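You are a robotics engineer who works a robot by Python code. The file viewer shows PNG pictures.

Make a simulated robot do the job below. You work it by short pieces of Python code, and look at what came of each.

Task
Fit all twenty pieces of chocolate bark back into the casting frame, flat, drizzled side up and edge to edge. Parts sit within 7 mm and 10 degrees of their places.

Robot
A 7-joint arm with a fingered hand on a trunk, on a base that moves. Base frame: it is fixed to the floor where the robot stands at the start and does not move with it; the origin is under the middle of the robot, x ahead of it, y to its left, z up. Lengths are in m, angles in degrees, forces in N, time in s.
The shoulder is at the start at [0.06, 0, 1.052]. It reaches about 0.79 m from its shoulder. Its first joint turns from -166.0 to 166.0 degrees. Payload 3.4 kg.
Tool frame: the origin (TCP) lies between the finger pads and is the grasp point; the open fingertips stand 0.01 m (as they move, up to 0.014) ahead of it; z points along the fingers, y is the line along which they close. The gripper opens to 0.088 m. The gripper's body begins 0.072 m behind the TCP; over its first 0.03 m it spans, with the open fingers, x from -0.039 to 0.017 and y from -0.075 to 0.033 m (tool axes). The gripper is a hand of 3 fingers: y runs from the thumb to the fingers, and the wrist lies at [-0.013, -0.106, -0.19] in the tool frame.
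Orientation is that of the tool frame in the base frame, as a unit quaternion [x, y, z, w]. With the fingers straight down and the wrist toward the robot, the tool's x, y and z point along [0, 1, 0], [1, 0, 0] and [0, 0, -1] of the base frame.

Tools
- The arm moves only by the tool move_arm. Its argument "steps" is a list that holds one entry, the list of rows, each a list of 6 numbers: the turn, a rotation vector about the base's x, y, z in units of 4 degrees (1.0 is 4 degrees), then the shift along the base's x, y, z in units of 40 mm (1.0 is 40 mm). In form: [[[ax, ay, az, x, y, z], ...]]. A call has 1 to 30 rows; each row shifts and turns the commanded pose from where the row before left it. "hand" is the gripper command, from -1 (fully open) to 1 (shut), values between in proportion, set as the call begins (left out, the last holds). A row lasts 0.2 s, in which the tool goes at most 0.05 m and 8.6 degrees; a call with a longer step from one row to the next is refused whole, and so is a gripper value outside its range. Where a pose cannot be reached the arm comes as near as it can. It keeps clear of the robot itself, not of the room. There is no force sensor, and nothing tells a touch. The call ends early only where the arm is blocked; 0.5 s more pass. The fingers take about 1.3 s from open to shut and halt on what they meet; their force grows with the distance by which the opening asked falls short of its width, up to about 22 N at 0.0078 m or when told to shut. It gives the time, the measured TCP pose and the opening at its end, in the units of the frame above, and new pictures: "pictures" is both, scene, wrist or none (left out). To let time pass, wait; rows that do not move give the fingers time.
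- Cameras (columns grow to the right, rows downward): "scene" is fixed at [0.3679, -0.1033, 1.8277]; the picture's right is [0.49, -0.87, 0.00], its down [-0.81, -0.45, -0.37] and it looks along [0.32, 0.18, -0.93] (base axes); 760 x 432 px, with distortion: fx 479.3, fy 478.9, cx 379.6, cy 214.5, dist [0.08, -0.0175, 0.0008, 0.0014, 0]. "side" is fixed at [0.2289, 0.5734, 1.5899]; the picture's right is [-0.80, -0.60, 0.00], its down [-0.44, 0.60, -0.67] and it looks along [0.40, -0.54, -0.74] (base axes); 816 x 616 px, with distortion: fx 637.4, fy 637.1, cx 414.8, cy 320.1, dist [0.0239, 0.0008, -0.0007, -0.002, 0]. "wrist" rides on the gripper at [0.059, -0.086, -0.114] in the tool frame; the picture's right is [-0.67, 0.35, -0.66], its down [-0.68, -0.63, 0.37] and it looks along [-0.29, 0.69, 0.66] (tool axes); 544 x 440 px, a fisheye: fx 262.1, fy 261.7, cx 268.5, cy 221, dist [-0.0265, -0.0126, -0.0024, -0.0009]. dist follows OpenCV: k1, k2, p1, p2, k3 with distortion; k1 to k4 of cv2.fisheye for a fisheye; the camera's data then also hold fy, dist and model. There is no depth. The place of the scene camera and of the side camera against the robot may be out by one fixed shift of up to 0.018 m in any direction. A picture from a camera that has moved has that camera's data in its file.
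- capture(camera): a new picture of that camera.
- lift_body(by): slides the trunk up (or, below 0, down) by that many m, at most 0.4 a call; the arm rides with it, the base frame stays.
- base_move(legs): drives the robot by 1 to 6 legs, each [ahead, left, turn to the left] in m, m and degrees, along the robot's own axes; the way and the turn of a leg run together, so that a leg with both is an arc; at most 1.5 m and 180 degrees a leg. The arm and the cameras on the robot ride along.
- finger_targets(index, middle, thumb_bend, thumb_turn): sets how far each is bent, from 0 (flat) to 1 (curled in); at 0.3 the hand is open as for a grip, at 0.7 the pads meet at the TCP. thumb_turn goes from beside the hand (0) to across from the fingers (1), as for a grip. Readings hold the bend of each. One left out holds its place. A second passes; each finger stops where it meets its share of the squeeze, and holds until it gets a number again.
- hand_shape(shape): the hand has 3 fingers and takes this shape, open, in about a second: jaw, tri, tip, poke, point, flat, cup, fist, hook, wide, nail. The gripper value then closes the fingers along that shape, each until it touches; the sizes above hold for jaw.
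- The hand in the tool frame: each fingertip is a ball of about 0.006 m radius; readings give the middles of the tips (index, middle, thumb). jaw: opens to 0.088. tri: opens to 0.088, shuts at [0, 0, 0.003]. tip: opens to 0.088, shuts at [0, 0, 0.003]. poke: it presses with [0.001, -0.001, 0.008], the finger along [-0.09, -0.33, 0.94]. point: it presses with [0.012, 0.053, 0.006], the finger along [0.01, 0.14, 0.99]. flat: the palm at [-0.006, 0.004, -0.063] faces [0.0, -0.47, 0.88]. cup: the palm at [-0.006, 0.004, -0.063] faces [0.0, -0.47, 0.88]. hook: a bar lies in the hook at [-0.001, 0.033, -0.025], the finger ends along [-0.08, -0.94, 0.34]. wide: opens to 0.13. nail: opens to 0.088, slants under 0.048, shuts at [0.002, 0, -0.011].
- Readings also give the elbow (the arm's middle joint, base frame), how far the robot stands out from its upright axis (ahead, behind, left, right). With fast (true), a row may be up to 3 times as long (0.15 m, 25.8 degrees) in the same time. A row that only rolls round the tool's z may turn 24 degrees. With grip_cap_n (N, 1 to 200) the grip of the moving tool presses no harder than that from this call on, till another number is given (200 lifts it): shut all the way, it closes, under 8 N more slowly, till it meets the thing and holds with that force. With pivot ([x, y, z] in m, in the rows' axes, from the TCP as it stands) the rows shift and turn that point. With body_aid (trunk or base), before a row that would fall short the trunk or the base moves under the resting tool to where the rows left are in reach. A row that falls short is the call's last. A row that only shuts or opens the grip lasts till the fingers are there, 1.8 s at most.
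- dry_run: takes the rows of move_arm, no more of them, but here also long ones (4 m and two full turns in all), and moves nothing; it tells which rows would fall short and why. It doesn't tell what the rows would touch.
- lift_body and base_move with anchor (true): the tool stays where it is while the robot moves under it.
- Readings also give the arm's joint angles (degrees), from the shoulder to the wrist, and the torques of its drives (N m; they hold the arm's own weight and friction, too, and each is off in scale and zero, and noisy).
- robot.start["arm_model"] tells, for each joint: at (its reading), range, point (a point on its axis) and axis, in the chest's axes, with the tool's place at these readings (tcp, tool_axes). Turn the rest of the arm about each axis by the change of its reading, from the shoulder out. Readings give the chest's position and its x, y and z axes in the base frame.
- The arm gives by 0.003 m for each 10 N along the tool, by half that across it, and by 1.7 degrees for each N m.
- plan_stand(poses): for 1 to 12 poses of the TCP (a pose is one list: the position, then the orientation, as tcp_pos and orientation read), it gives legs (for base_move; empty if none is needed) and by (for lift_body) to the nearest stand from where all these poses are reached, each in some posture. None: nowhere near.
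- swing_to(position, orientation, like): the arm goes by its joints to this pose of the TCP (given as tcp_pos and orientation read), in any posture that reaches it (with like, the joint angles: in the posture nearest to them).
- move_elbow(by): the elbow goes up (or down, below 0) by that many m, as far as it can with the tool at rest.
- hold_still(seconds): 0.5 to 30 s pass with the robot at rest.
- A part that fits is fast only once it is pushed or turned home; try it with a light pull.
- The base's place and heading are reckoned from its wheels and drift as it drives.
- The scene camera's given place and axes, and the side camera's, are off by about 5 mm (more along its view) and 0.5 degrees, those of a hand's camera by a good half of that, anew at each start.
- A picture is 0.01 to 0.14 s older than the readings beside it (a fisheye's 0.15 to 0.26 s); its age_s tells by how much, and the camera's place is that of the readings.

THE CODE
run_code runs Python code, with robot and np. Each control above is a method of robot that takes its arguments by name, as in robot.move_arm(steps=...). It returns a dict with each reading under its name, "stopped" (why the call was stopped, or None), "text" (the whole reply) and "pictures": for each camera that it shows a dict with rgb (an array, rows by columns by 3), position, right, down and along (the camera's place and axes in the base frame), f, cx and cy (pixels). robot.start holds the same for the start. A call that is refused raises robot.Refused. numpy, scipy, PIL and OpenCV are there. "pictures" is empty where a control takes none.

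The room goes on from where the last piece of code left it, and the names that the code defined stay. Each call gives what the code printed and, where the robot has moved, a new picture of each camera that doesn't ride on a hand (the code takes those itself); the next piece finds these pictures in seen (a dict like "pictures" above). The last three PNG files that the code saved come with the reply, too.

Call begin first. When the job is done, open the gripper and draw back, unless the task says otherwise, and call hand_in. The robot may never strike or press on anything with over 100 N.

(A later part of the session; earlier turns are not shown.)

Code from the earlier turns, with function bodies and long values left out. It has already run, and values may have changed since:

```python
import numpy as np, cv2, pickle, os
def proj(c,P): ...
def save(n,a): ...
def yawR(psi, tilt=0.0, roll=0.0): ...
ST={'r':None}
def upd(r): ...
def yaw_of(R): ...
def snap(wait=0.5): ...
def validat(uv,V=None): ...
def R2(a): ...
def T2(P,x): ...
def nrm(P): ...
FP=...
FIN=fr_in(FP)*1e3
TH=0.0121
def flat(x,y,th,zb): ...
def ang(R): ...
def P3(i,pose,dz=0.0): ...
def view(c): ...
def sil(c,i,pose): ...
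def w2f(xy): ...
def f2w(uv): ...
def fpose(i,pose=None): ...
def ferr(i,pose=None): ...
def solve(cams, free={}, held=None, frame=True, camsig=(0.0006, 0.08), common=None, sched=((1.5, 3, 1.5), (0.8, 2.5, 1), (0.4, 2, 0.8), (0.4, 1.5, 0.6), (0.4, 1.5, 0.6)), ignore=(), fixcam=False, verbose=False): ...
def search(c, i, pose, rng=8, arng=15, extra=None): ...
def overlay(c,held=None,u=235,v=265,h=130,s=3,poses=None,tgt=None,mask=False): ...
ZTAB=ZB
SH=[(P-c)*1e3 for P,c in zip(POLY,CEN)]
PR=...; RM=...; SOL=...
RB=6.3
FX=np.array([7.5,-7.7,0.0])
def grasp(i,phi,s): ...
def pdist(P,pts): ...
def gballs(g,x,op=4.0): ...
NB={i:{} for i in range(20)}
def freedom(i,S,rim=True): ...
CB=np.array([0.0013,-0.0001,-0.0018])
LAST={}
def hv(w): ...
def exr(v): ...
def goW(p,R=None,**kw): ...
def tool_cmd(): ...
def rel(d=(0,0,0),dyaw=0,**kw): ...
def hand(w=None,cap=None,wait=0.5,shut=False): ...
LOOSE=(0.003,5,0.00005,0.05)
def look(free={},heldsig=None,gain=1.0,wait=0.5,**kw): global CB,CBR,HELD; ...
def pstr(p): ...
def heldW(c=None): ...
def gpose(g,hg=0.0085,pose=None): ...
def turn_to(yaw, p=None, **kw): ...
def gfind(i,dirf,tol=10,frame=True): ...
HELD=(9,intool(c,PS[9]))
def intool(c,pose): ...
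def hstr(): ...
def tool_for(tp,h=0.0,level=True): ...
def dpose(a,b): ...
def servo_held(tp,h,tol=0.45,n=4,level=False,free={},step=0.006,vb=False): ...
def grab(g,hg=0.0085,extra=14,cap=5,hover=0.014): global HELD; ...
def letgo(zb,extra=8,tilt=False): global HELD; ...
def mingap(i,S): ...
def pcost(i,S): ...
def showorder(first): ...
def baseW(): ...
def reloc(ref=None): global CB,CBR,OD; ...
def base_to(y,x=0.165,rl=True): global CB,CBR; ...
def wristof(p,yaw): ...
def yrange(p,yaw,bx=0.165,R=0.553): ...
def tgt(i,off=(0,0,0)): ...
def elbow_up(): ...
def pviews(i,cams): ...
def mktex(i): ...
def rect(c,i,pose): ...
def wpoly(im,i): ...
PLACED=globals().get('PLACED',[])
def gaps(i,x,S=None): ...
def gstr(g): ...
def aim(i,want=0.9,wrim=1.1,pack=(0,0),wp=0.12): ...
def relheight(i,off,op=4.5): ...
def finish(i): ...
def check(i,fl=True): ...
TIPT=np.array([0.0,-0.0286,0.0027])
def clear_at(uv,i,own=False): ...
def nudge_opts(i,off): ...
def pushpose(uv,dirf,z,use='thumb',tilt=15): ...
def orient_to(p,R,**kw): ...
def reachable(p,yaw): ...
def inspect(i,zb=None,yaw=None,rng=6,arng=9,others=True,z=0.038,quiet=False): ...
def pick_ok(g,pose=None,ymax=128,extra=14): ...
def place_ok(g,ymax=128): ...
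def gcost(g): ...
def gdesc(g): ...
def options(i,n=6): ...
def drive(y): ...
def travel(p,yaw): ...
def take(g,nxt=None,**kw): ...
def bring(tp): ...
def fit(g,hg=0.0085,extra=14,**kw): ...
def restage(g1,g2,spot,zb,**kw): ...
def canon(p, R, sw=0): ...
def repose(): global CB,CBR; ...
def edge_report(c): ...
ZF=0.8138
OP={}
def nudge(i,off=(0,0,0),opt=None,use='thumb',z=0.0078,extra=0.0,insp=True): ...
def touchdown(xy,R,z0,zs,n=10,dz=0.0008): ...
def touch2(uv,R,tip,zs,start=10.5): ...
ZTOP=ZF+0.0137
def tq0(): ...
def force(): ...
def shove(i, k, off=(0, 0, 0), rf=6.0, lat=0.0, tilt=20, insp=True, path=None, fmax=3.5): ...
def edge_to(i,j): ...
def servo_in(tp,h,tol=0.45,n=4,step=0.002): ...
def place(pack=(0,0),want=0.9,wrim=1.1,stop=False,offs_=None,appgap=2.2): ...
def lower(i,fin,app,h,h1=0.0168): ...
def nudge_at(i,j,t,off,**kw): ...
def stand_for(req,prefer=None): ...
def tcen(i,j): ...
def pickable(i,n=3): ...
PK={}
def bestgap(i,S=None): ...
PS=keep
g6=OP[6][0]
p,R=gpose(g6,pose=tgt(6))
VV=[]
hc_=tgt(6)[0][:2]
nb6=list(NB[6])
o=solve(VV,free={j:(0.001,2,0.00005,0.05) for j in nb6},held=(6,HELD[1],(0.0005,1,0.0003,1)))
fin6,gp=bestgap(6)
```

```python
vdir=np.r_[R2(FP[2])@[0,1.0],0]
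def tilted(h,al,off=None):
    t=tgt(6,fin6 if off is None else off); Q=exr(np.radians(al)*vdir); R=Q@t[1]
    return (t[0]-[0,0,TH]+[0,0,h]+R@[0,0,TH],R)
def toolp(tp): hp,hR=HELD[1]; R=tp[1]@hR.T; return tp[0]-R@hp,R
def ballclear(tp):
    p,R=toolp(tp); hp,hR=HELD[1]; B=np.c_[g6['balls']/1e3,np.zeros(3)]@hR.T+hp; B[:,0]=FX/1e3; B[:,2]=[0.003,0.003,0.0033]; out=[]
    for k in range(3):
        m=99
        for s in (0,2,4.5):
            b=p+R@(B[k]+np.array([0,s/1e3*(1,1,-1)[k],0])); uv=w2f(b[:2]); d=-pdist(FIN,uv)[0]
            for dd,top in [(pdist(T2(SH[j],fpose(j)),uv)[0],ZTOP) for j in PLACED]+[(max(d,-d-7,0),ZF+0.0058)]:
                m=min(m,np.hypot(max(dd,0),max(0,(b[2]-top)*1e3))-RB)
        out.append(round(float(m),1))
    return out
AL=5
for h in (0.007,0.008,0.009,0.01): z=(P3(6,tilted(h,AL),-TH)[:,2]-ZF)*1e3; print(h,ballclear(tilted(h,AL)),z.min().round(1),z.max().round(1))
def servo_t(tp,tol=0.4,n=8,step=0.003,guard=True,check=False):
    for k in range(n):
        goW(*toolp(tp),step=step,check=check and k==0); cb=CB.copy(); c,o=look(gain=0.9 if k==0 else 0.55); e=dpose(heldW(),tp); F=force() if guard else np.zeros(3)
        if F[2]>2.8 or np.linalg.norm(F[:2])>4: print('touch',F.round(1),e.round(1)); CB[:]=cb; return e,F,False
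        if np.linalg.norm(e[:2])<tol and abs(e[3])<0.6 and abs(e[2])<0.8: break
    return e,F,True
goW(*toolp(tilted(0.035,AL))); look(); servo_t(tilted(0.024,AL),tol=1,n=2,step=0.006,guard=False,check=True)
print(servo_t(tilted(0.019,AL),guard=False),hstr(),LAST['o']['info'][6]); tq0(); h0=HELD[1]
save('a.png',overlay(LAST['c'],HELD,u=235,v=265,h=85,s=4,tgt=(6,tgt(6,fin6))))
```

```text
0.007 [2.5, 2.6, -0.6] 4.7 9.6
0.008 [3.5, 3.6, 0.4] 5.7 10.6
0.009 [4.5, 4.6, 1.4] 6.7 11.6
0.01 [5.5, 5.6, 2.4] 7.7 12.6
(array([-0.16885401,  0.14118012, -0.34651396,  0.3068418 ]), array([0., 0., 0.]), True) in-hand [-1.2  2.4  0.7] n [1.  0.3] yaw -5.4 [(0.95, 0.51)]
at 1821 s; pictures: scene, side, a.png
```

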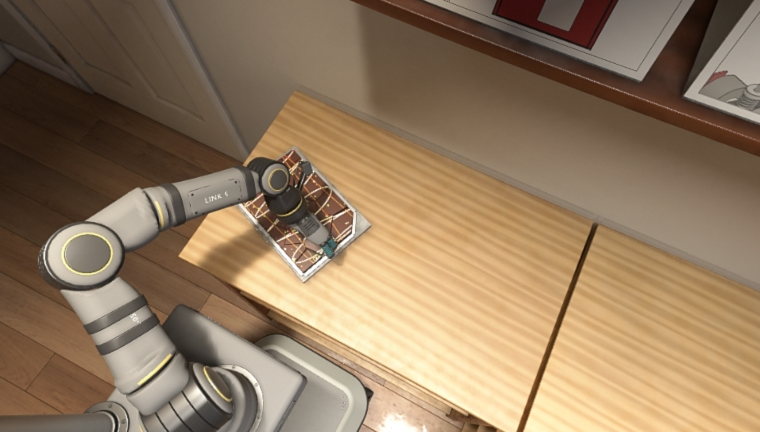

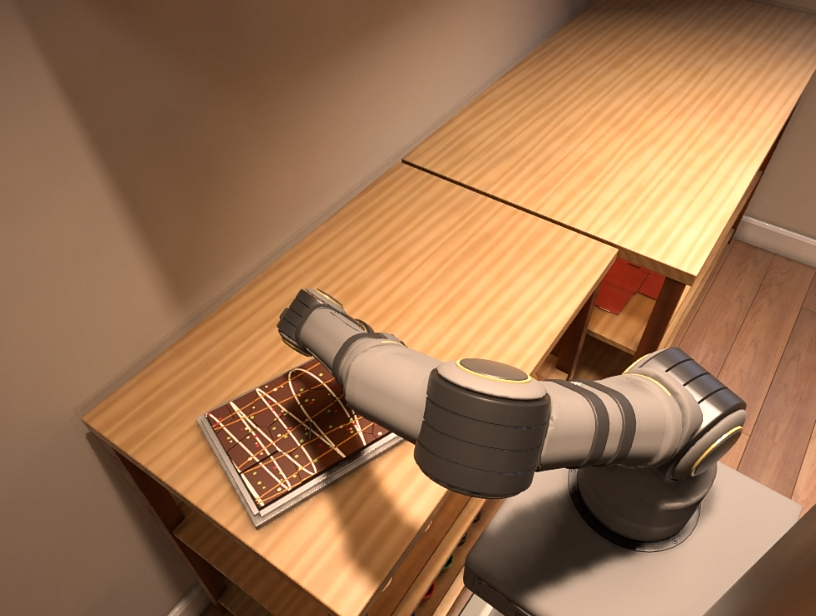

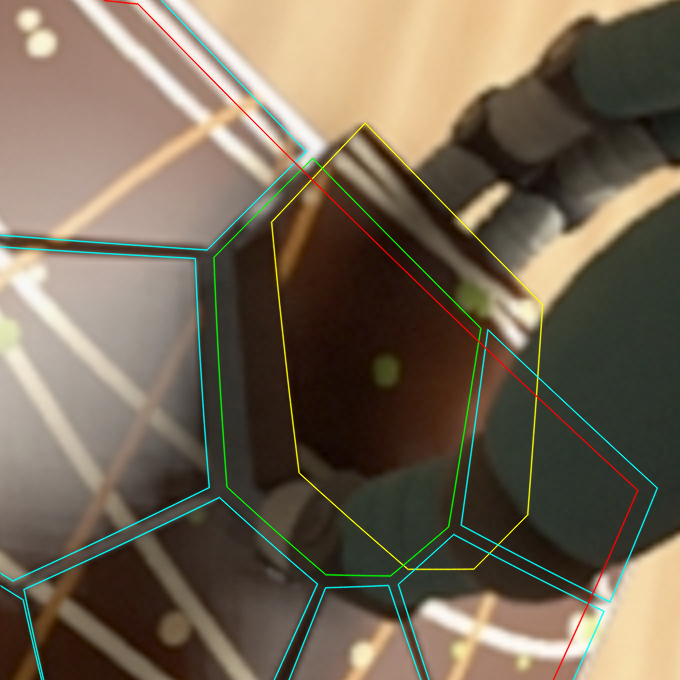

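```python
AL=7; print(ballclear(tilted(0.0074,AL)))
servo_t(tilted(0.019,AL),guard=False); tq0(); h0=HELD[1]; good=True
for h in (0.0155,0.013,0.011,0.009,0.0074):
    e,F,ok=servo_t(tilted(h,AL),tol=0.55,n=4,step=0.002); dn=np.degrees(np.linalg.norm(HELD[1][1][:,2]-h0[1][:,2])); dp=(HELD[1][0]-h0[0])*1e3
    print(h,e.round(1),F.round(1),dp.round(1),round(dn,1))
    if not ok or dn>2.5 or np.linalg.norm(dp)>1.5: good=False; rel([0,0,0.004],step=0.002); break
print(good); save('a.png',overlay(LAST['c'],HELD,u=235,v=265,h=85,s=4))
```

```text
[1.2, 0.9, 0.9]
0.0155 [ 0.  -0.4 -0.2  0.1] [-0.1  0.2  0.4] [ 0.4 -0.1 -0. ] 0.4
0.013 [0.2 0.  0.1 0.5] [-0.   0.1  0. ] [ 0.3 -0.1 -0.1] 0.2
0.011 [-0.  -0.3 -0.1 -0.1] [ 0.5  0.1 -0.3] [ 0.1 -0.2 -0.2] 0.3
0.009 [-0.2  0.  -0.8 -0.2] [ 0.3  0.  -0.2] [ 0.2 -0.2 -0.2] 0.2
0.0074 [-0.1  0.  -0.2  0.2] [0.6 0.2 0.7] [ 0.3 -0.3 -0.2] 0.1
True
at 1832 s; pictures: scene, side, a.png
```

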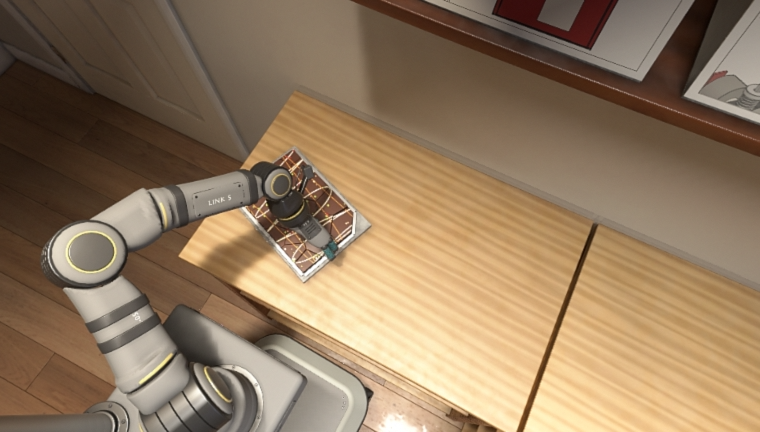

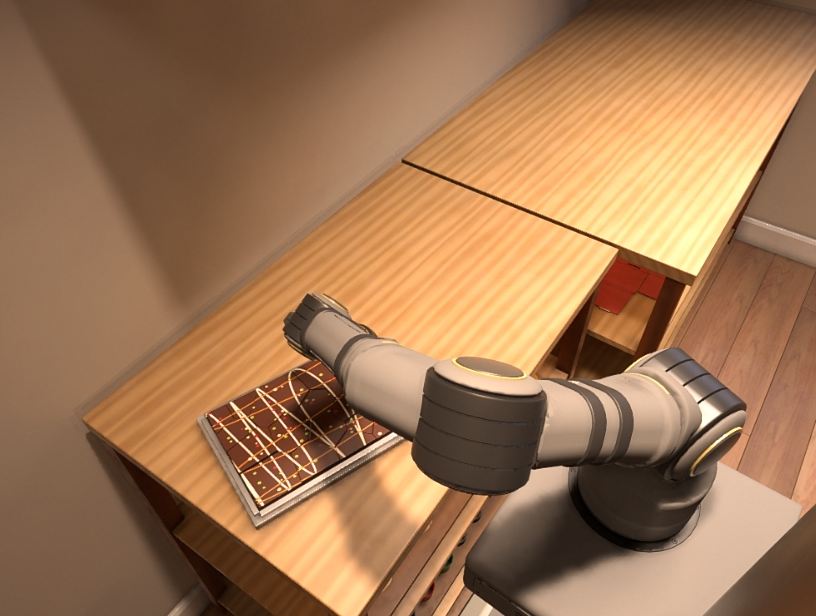

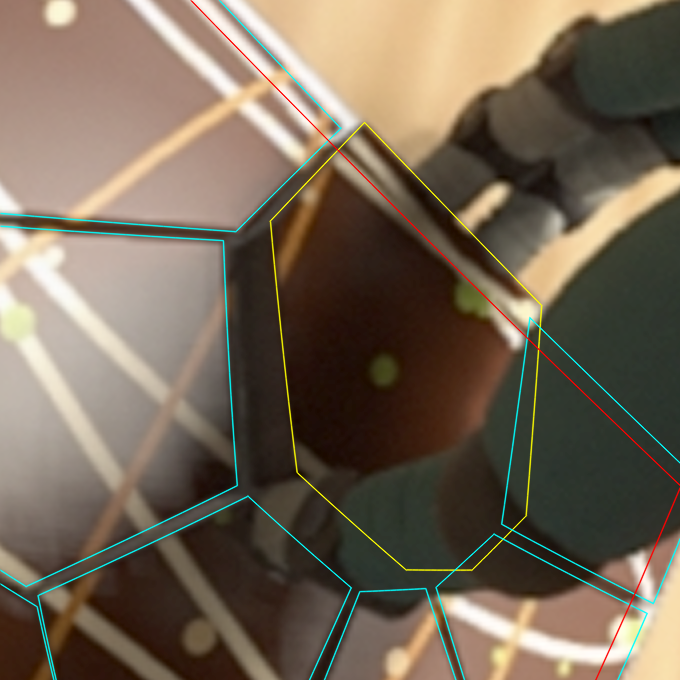

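```python
hand(g6['w']+8); HELD=None; PS[6]=tgt(6,fin6); PLACED.append(6)
rel([0,0,0.015],step=0.005); rel([0,0,0.025]); inspect(6,yaw=40)
```

```text
INSPECT 6 s 0.97 [(0.98, 1.0)] dz -0.3 tilt 1.2 err [ 0.2 -1.3 -0.3] {13: 2.3, 11: 4.0, 17: 2.6, 3: 1.5, 19: 0.7, 14: 0.5, 'r1': 1.6} nbrs {13: [1.0, 0.5, -1.2], 11: [-1.2, 1.8, -0.7], 17: [-1.5, 1.1, -1.3], 3: [-1.3, -0.3, 1.3], 19: [-1.1, -0.6, 0.2], 14: [0.2, -1.0, 0.3]}
at 1848 s; pictures: scene, side, a.png
```

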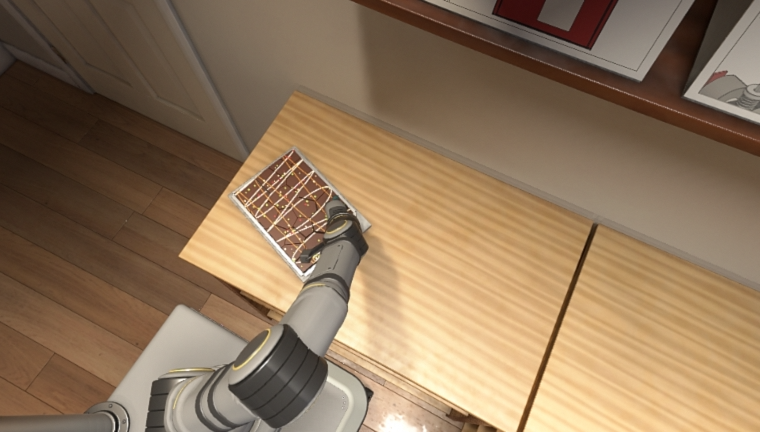

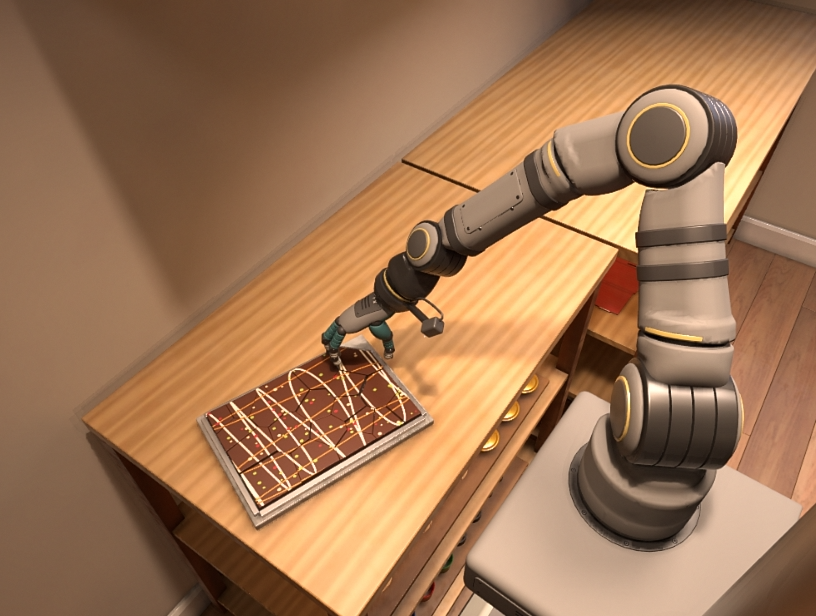

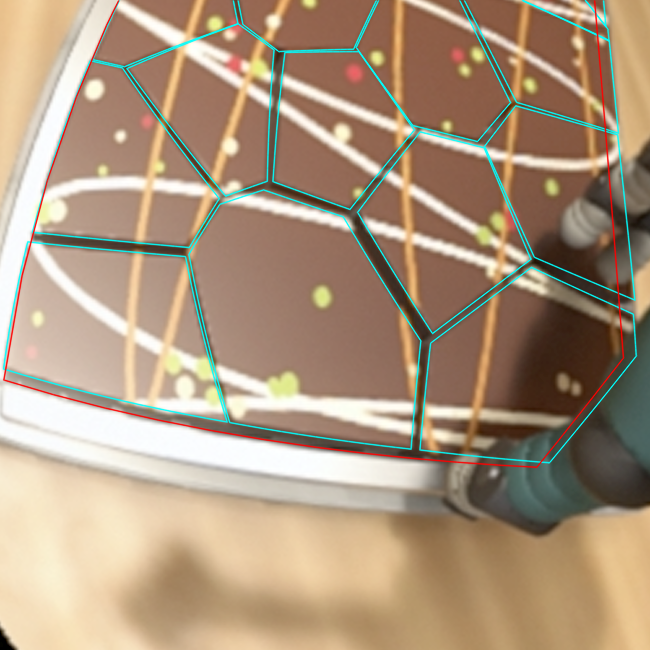

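```python
def rim_push(i,f,off,dirf=None):
    k=[e for a,e,ff in RM if a==i and ff==f][0]; a,b=SH[i][k],SH[i][(k+1)%len(SH[i])]
    Wt=T2(SH[i],SOL[i]+np.array(off,float)); W=T2(SH[i],fpose(i)); n=nrm(Wt)[k]; k2=(k+1)%len(W)
    t=float(np.clip(-a@(b-a)/((b-a)@(b-a)),0.2,0.8)); bt=Wt[k]*(1-t)+Wt[k2]*t; e=float((W[k]*(1-t)+W[k2]*t-bt)@n)
    nudge(i,off,opt=(e,k,t,bt,n),z=0.0129,insp=False)
rim_push(13,2,(-0.3,-0.3,0)); rim_push(6,1,(-1.5,-0.5,0)); inspect(6,yaw=40)
```

```text
nudge 13 edge 2 t 0.34 dir -135 e 1.5 [2.5, -1.1]
nudge 6 edge 4 t 0.37 dir 180 e 1.7 [0.2]
INSPECT 6 s 0.97 [(0.98, 1.0)] dz -0.1 tilt 1.0 err [-0.6 -1.4 -0.2] {13: 2.9, 11: 3.3, 17: 0.8, 3: 0.4, 19: 0.1, 14: 0.7, 'r1': 2.5} nbrs {13: [1.4, 1.0, -1.4], 11: [-2.3, 0.3, -0.5], 17: [-0.7, -1.1, 0.7], 3: [-0.9, -0.2, 1.2], 19: [-0.9, -0.4, 0.3], 14: [0.5, -0.8, 0.3]}
at 1881 s; pictures: scene, side, a.png
```

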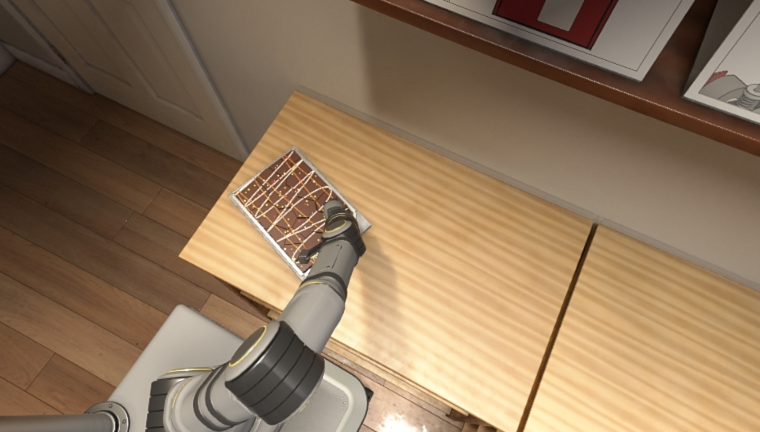

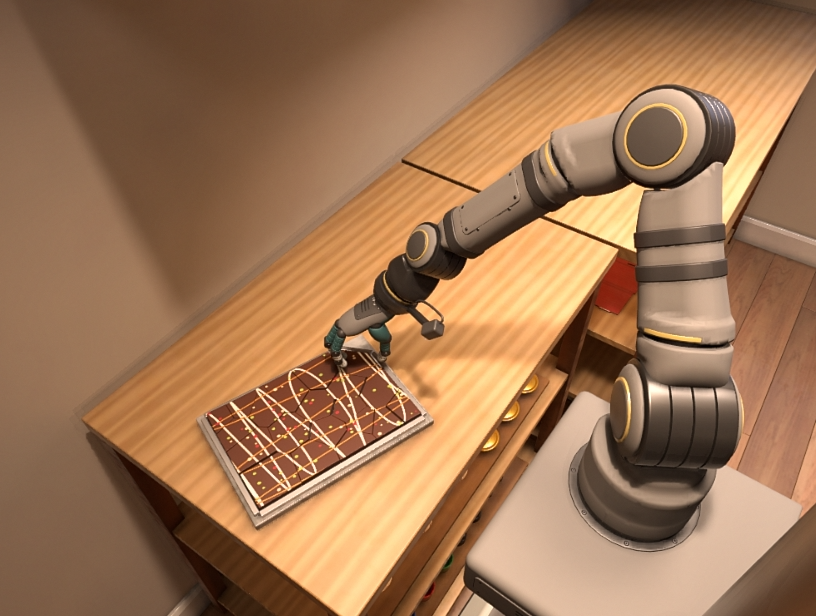

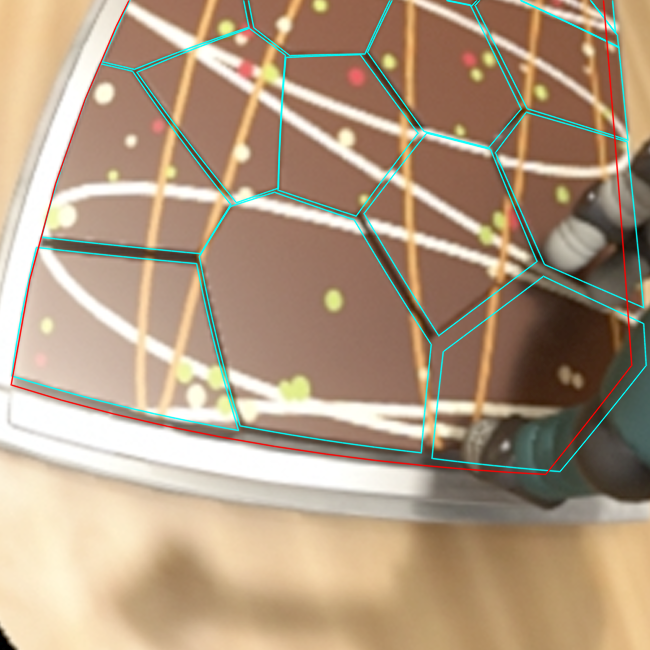

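```python
def full_check(views=(((60,40),50),((60,130),30),((130,85),40),((200,130),10),((205,45),50),((130,140),-30),((130,30),80))):
    VV=[]
    for uv,y in views:
        pp=f2w(uv)-(yawR(y)@[0.045,-0.02,0])[:2]; travel(pp,y); c,o=look(); VV.append(c)
    for i in range(20):
        sc=[validat(proj(c,P3(i,PS[i])),c['hm']==0).mean()*cv2.contourArea(proj(c,P3(i,PS[i])).astype(np.float32)) for c in VV]; c=VV[int(np.argmax(sc))]
        p_,s_=search(c,i,PS[i],6,6)
        if s_>0.75 and np.linalg.norm(p_[0]-PS[i][0])>0.0012: PS[i]=p_
        if s_<0.85: print('weak',i,s_)
    o=solve(VV,free={i:(0.002,3,0.00005,0.05) for i in range(20)})
    for i in range(20): PS[i]=flat(*o['pos'][i][0][:2],ang(o['pos'][i][1]),ZF)
    o2=solve(VV,free={i:(0.002,3,0.004,8) for i in range(20)},sched=((0.8,2.5,1),(0.4,2,0.8),(0.4,1.5,0.6)))
    for i in range(20):
        t=o2['pos'][i]; e=ferr(i); print(i,'off %.1f mm'%np.hypot(*e[:2]),e.round(1),'dz %.1f tilt %.1f'%((t[0][2]-ZF-TH)*1e3,np.degrees(np.arccos(min(1,t[1][2,2])))),'match %.2f'%max(q[0] for q in o['info'][i]))
    W={i:T2(SH[i],fpose(i)) for i in range(20)}; sm=[]
    for i,e,j,f in PR:
        if i<j: sm.append((round(float(((W[j][f]+W[j][(f+1)%len(W[j])])/2-W[i][e])@nrm(W[i])[e]),1),i,j))
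    print('widest seams',sorted(sm)[::-1][:7],'mean %.1f'%np.mean([s[0] for s in sm]))
    return VV
VV=full_check()
```

```text
0 off 0.3 mm [-0.3  0.  -0.1] dz 0.0 tilt 0.4 match 0.98
1 off 2.9 mm [-2.8 -0.6  0.4] dz 0.1 tilt 0.5 match 0.99
2 off 0.8 mm [-0.6 -0.6  0. ] dz 0.1 tilt 0.4 match 0.99
3 off 1.6 mm [-1.3 -0.9  1.1] dz 0.2 tilt 0.1 match 0.98
4 off 2.0 mm [-1.9  0.8  0.6] dz 0.1 tilt 0.4 match 0.99
5 off 1.1 mm [-1.  -0.5 -0.3] dz 0.1 tilt 0.2 match 0.99
6 off 2.1 mm [-1.1 -1.8 -0.4] dz 0.1 tilt 0.6 match 0.96
7 off 2.3 mm [-2.3  0.2  0.2] dz 0.1 tilt 0.2 match 0.99
8 off 1.9 mm [-1.4  1.2 -0. ] dz 0.2 tilt 0.4 match 0.97
9 off 1.0 mm [-0.4  0.9 -1.6] dz 0.3 tilt 0.8 match 0.99
10 off 1.0 mm [-0.2 -0.9 -0.1] dz 0.0 tilt 0.1 match 0.99
11 off 3.6 mm [-3.1 -1.8  0.2] dz 0.0 tilt 0.3 match 0.99
12 off 2.1 mm [-2.   0.7  0.1] dz 0.1 tilt 0.1 match 0.98
13 off 4.4 mm [-3.3 -3.   0.6] dz 0.2 tilt 0.3 match 0.99
14 off 1.3 mm [ 0.1 -1.3  0.3] dz -0.5 tilt 1.1 match 0.98
15 off 1.9 mm [-1.2  1.5  0.3] dz 0.0 tilt 0.1 match 0.99
16 off 1.2 mm [-0.9  0.9  0.3] dz 0.1 tilt 0.0 match 0.99
17 off 2.0 mm [-1.  -1.7  0.9] dz 0.1 tilt 0.6 match 1.00
18 off 0.6 mm [-0.6 -0.  -0.4] dz 0.1 tilt 1.1 match 1.00
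19 off 1.6 mm [-1.3 -0.9  0.3] dz -0.1 tilt 0.6 match 0.99
widest seams [(3.4, 10, 15), (3.1, 1, 17), (2.7, 1, 4), (2.6, 4, 11), (2.5, 5, 7), (2.4, 6, 11), (2.3, 14, 19)] mean 1.0
at 1921 s; pictures: scene, side
```

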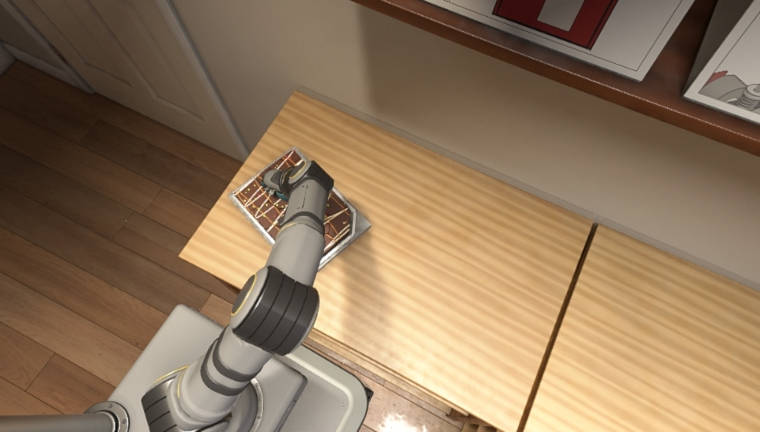

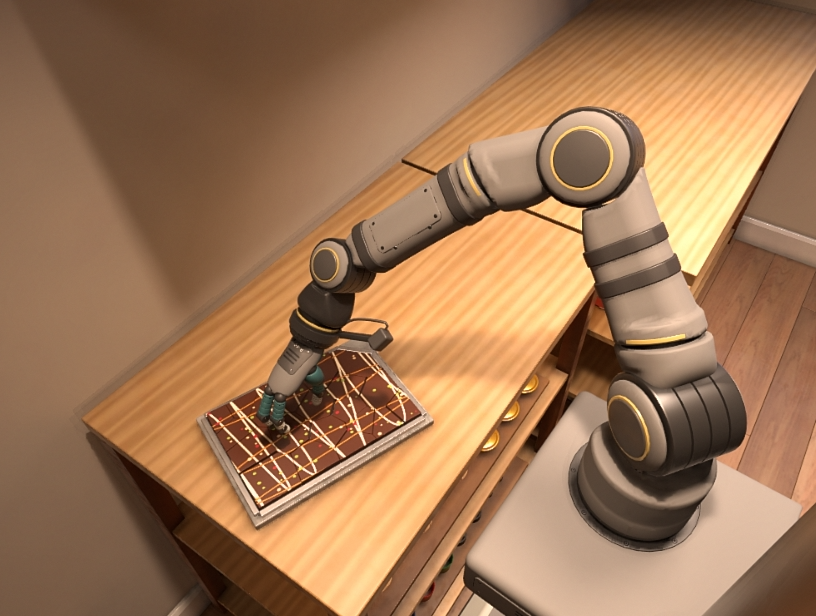

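```python
def topdrag(i,d,yaw=30,Fn=2.2):
    R=yawR(yaw,-12); off_=R@TIPT; xy=PS[i][0][:2]-off_[:2]; z0=ZTOP+0.0085-off_[2]
    hand(44,wait=0); travel(xy,yaw); goW(np.r_[xy,0.865],R); goW(np.r_[xy,z0+0.002],R,step=0.008); look(); goW(np.r_[xy,z0],R); look(); tq0()
    for k in range(9):
        rel([0,0,-0.0005],check=False); upd(robot.hold_still(seconds=0.5)); F=force()
        if F[2]>Fn: break
    print('pressed',k,F.round(1)); dw=np.r_[R2(FP[2])@np.array(d)/1e3,0]
    rel(dw,step=0.0008,check=False); upd(robot.hold_still(seconds=0.5)); print('dragged',force().round(1))
    rel([0,0,0.008],step=0.003,check=False); rel([0,0,0.02],check=False)
def recheck(ids,yaw=30):
    pp=np.mean([PS[i][0][:2] for i in ids],0)-(yawR(yaw)@[0.05,-0.02,0])[:2]; travel(pp,yaw); c=view(snap())
    for i in ids:
        p_,s_=search(c,i,PS[i],6,6)
        if s_>0.75: PS[i]=p_
    o=solve([c],free={i:LOOSE for i in ids})
    for i in ids: PS[i]=o['pos'][i]; print(i,ferr(i).round(1),o['info'].get(i))
topdrag(11,(2.8,2.3)); recheck([11,13,4,1,17,6])
```

```text
pressed 4 [-0.2  0.2  3.4]
dragged [-0.3  1.   2.2]
11 [-3.  -1.7  0.1] [(0.99, 1.0)]
13 [-3.3 -3.1  0.6] [(0.94, 0.94)]
4 [-2.   0.7  0.7] [(0.99, 1.0)]
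1 [-2.9 -0.6  0.4] [(0.99, 1.0)]
17 [-1.1 -1.7  0.9] [(0.98, 1.0)]
6 [-1.1 -2.1 -0.6] [(0.8, 1.0)]
at 1938 s; pictures: scene, side
```

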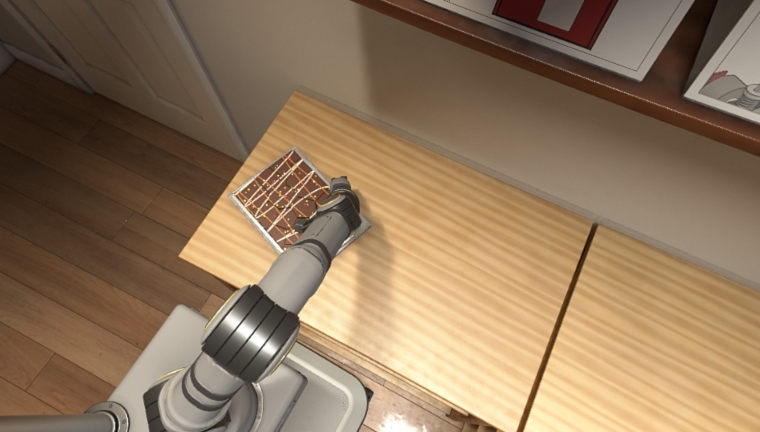

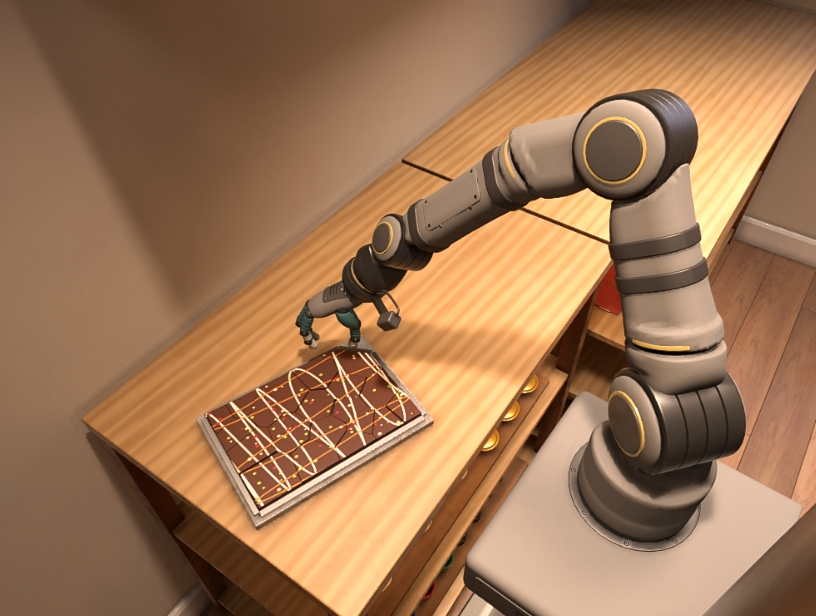

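```python
import inspect as _ins
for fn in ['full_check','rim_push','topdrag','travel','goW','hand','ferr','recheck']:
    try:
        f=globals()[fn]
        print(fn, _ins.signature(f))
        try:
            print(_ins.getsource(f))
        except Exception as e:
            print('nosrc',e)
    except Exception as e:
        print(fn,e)
print(tool_cmd())
```

```text
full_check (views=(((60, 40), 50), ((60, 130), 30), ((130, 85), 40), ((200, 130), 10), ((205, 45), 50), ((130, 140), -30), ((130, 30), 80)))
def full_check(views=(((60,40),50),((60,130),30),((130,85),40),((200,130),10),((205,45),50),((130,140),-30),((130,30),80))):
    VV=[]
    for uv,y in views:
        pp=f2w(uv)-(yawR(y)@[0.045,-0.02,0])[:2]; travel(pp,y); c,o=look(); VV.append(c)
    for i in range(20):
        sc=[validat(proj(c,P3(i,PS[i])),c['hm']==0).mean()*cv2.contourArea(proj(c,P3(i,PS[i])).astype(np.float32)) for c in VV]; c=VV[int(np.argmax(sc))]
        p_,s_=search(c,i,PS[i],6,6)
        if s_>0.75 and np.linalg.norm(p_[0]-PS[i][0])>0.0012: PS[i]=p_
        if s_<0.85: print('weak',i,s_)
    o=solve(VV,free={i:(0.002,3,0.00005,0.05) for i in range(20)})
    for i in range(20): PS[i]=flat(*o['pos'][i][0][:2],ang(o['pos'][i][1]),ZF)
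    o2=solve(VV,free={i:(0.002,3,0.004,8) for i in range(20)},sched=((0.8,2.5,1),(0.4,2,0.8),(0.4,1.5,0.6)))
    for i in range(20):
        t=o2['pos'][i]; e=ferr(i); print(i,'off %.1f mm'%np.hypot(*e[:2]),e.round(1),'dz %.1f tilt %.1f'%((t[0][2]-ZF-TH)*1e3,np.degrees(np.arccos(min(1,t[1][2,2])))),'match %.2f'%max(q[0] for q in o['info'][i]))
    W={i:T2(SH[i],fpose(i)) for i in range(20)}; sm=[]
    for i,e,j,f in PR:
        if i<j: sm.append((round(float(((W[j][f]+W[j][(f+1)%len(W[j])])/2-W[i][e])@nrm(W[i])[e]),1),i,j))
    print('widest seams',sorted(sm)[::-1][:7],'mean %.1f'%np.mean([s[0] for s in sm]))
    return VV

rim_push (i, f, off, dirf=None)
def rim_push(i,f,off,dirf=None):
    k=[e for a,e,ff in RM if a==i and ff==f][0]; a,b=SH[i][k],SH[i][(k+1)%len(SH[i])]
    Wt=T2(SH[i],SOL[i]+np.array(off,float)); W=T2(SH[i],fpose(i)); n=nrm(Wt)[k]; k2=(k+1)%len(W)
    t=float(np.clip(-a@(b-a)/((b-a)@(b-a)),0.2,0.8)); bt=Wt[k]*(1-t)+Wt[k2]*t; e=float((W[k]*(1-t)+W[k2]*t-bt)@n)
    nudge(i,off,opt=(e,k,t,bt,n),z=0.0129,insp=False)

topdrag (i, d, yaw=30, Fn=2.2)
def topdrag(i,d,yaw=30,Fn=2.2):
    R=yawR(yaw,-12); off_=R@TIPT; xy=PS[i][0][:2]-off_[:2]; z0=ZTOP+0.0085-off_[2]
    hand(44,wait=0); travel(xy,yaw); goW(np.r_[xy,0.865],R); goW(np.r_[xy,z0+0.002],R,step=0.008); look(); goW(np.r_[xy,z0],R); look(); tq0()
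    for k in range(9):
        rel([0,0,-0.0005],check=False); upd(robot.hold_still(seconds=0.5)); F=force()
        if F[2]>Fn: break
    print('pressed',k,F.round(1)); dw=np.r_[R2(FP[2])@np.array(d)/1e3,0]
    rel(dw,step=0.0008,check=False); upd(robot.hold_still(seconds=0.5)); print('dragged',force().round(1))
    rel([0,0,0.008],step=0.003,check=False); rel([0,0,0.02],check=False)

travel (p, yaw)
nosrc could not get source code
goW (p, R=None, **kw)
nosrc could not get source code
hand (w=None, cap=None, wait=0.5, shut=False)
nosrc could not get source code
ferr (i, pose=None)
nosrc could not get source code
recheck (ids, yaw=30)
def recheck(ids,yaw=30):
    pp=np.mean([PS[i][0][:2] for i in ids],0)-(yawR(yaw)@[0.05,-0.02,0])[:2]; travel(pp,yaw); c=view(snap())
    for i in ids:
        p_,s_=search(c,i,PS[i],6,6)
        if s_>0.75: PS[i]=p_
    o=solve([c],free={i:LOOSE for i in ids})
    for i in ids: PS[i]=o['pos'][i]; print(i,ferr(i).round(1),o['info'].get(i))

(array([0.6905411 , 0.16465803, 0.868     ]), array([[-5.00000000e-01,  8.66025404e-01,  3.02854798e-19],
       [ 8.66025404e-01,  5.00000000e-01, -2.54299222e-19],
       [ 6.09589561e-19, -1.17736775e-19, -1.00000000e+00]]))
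at 1938 s; pictures: none, as the robot has not moved
```

```python
VV=full_check()
from PIL import Image
print(VV[2].keys())
Image.fromarray(VV[2]['rgb']).resize((1088,880),Image.LANCZOS).save('final_wrist.png')
```

```text
0 off 0.4 mm [-0.4 -0.1 -0.2] dz -0.3 tilt 0.4 match 0.98
1 off 2.9 mm [-2.8 -0.7  0.4] dz -0.1 tilt 0.5 match 0.99
2 off 1.0 mm [-0.7 -0.7  0.1] dz -0.2 tilt 0.4 match 0.99
3 off 1.7 mm [-1.4 -1.   1.1] dz -0.1 tilt 0.2 match 0.99
4 off 2.0 mm [-1.9  0.7  0.6] dz -0.1 tilt 0.3 match 0.99
5 off 1.2 mm [-1.  -0.6 -0.4] dz -0.3 tilt 0.0 match 0.99
6 off 2.2 mm [-1.1 -1.9 -0.4] dz -0.0 tilt 0.4 match 0.96
7 off 2.3 mm [-2.3  0.1  0.2] dz -0.2 tilt 0.2 match 0.99
8 off 1.7 mm [-1.3  1.1  0.1] dz -0.0 tilt 0.3 match 0.96
9 off 0.8 mm [-0.3  0.8 -1.8] dz 0.1 tilt 0.7 match 0.98
10 off 1.0 mm [-0.2 -1.  -0.2] dz -0.2 tilt 0.1 match 0.99
11 off 3.5 mm [-3.  -1.8  0.1] dz -0.2 tilt 0.2 match 0.98
12 off 2.0 mm [-2.   0.6  0.1] dz -0.2 tilt 0.1 match 0.98
13 off 4.5 mm [-3.2 -3.1  0.7] dz 0.1 tilt 0.2 match 0.98
14 off 1.5 mm [ 0.  -1.5  0.3] dz -0.5 tilt 1.1 match 0.98
15 off 1.9 mm [-1.2  1.4  0.2] dz -0.2 tilt 0.0 match 0.99
16 off 1.1 mm [-0.9  0.7  0.3] dz -0.1 tilt 0.1 match 0.98
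17 off 2.1 mm [-1.1 -1.8  0.9] dz -0.1 tilt 0.5 match 1.00
18 off 0.5 mm [-0.5 -0.1 -0.5] dz -0.1 tilt 1.2 match 1.00
19 off 1.8 mm [-1.4 -1.1  0.2] dz -0.2 tilt 0.6 match 0.99
widest seams [(3.4, 10, 15), (3.1, 1, 17), (2.7, 1, 4), (2.5, 5, 7), (2.5, 4, 11), (2.4, 6, 11), (2.3, 14, 19)] mean 1.0
dict_keys(['position', 'right', 'down', 'along', 'f', 'cx', 'cy', 'fy', 'dist', 'model', 'age_s', 'rgb', 'cp', 'cR', 'tp', 'tR', 'q', 'tips', 'chest', 'op', 'oR', 'p0', 'R0', 'p', 'R', 'F', 'hm', 'L', 'F2.0', 'F2.5', 'F1.5', 'F1.0', 'C', 'F0.5'])
at 1975 s; pictures: scene, side, final_wrist.png
```

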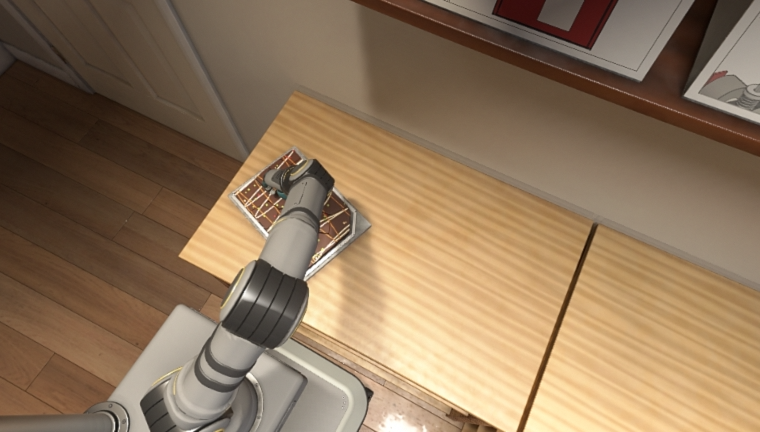

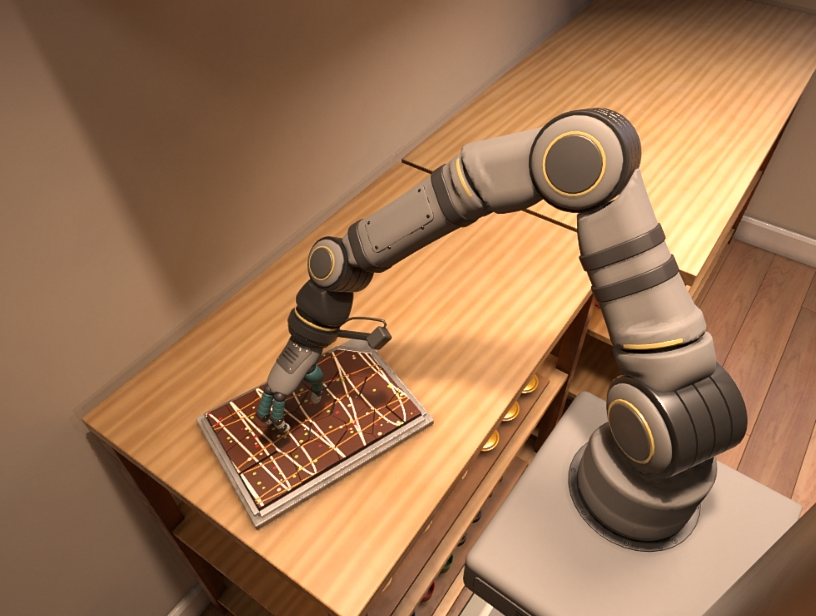

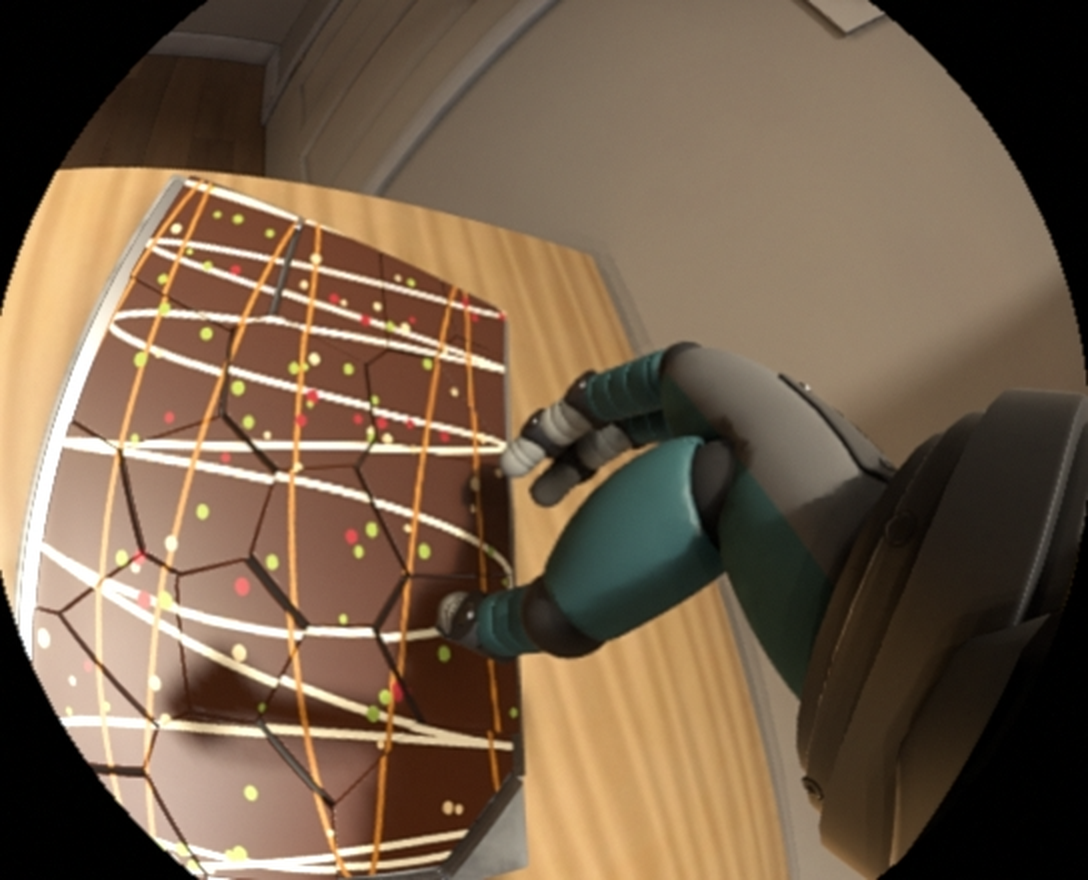

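```python
p,R=tool_cmd()
goW(np.r_[p[:2],0.96],R)
hand(88)
goW(np.array([0.66,0.10,1.0]),yawR(20))
goW(np.array([0.64,-0.08,1.02]),yawR(-20))
r=robot.hold_still(seconds=2)
print(r['text'])
s=robot.capture(camera='side')
pic=s['pictures']['side']['rgb'] if 'pictures' in s else s['rgb']
Image.fromarray(pic[320:550,170:460]).resize((1160,920),Image.LANCZOS).save('final_side.png')
```

```text
time_s: 1989.4
tcp_pos: [0.6377, -0.0783, 1.0193]
orientation: [0.817, 0.577, 0.001, -0.005]
opening: 0.0805
shape: tri
bend: [0.31, 0.3, 0.35, 0.97]
fingertips: [[0.0086, 0.0496, 0.0016], [-0.0081, 0.0501, 0.0027], [0.0, -0.0498, 0.0009]]
joint angles: [53.6, 5.6, 20.6, 109.4, 12.9, 30.4, -22.8]
joint torques: [0.01, -6.87, 0.1, -4.91, 0.11, -0.39, 0.0]
elbow: [0.283, 0.1027, 1.3091]
trunk travel left (down, up): [-0.526, 0.064]
robot x, y, heading: [0.1825, 0.1365, 0.2]
stands out: [0.516, 0.263, 0.281, 0.281]
chest position: [0.1803, 0.1409, 1.0521]
chest axes: [[1.0, 0.0051, 0.0004], [-0.0051, 1.0, -0.0002], [-0.0004, 0.0002, 1.0]]
at 1990 s; pictures: scene, side, final_side.png
```

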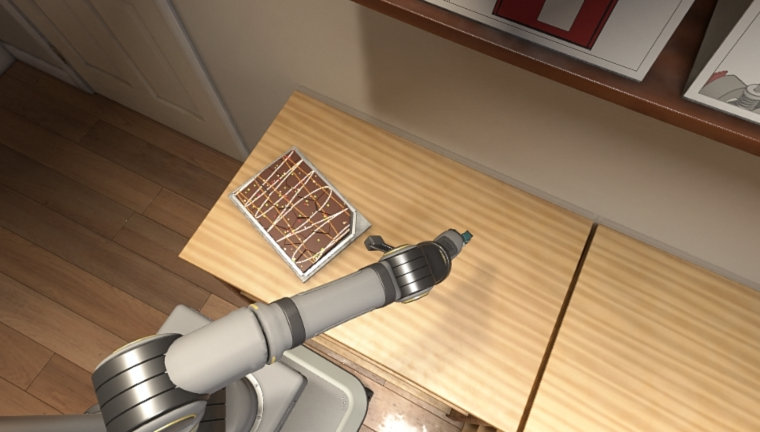

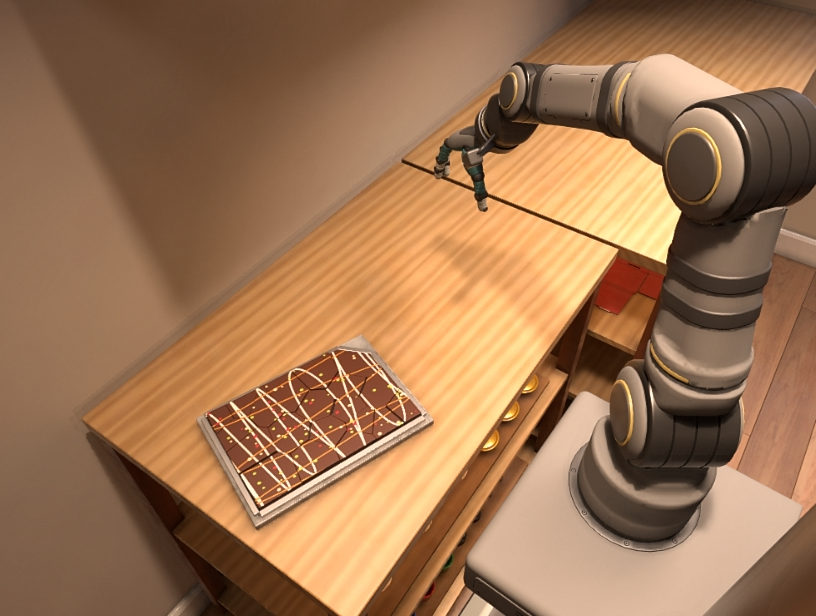

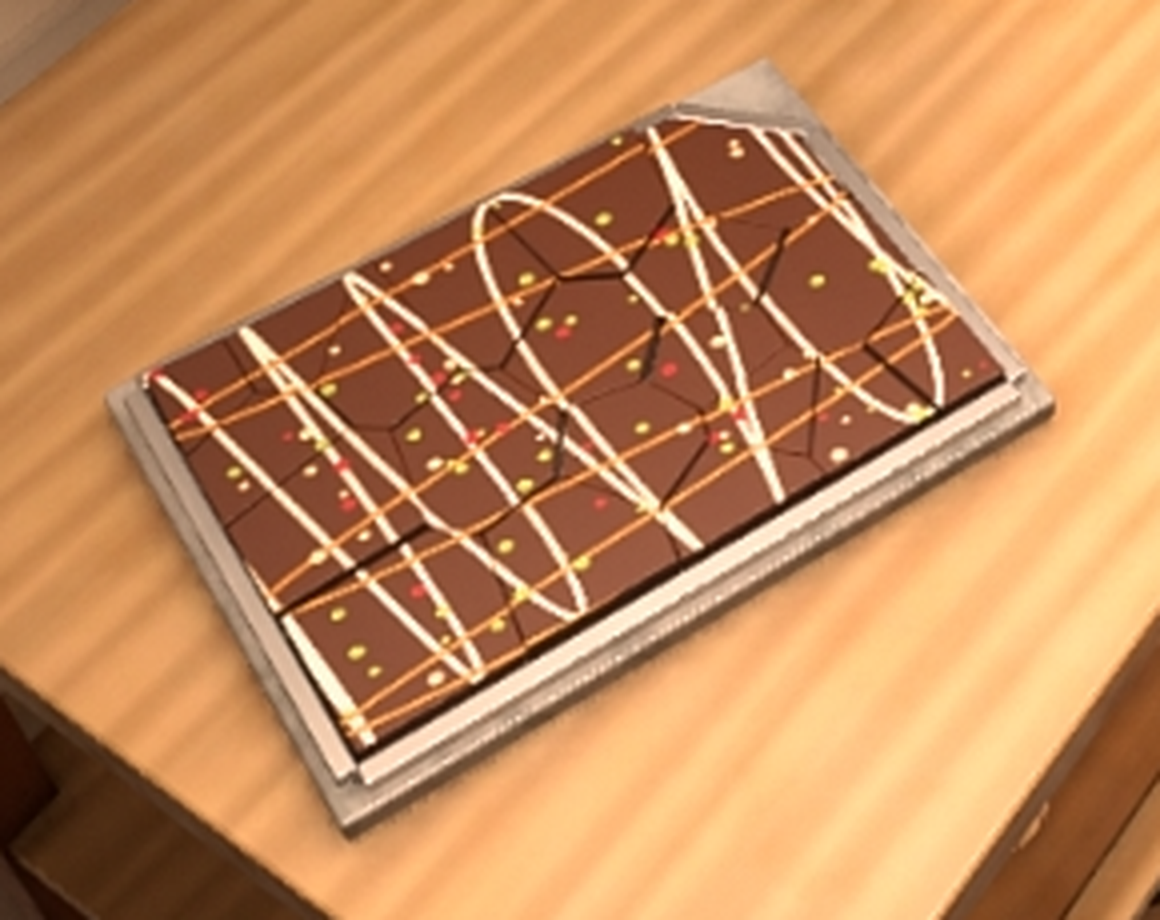

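Request:
hand_in()

```text
Handed in.
```

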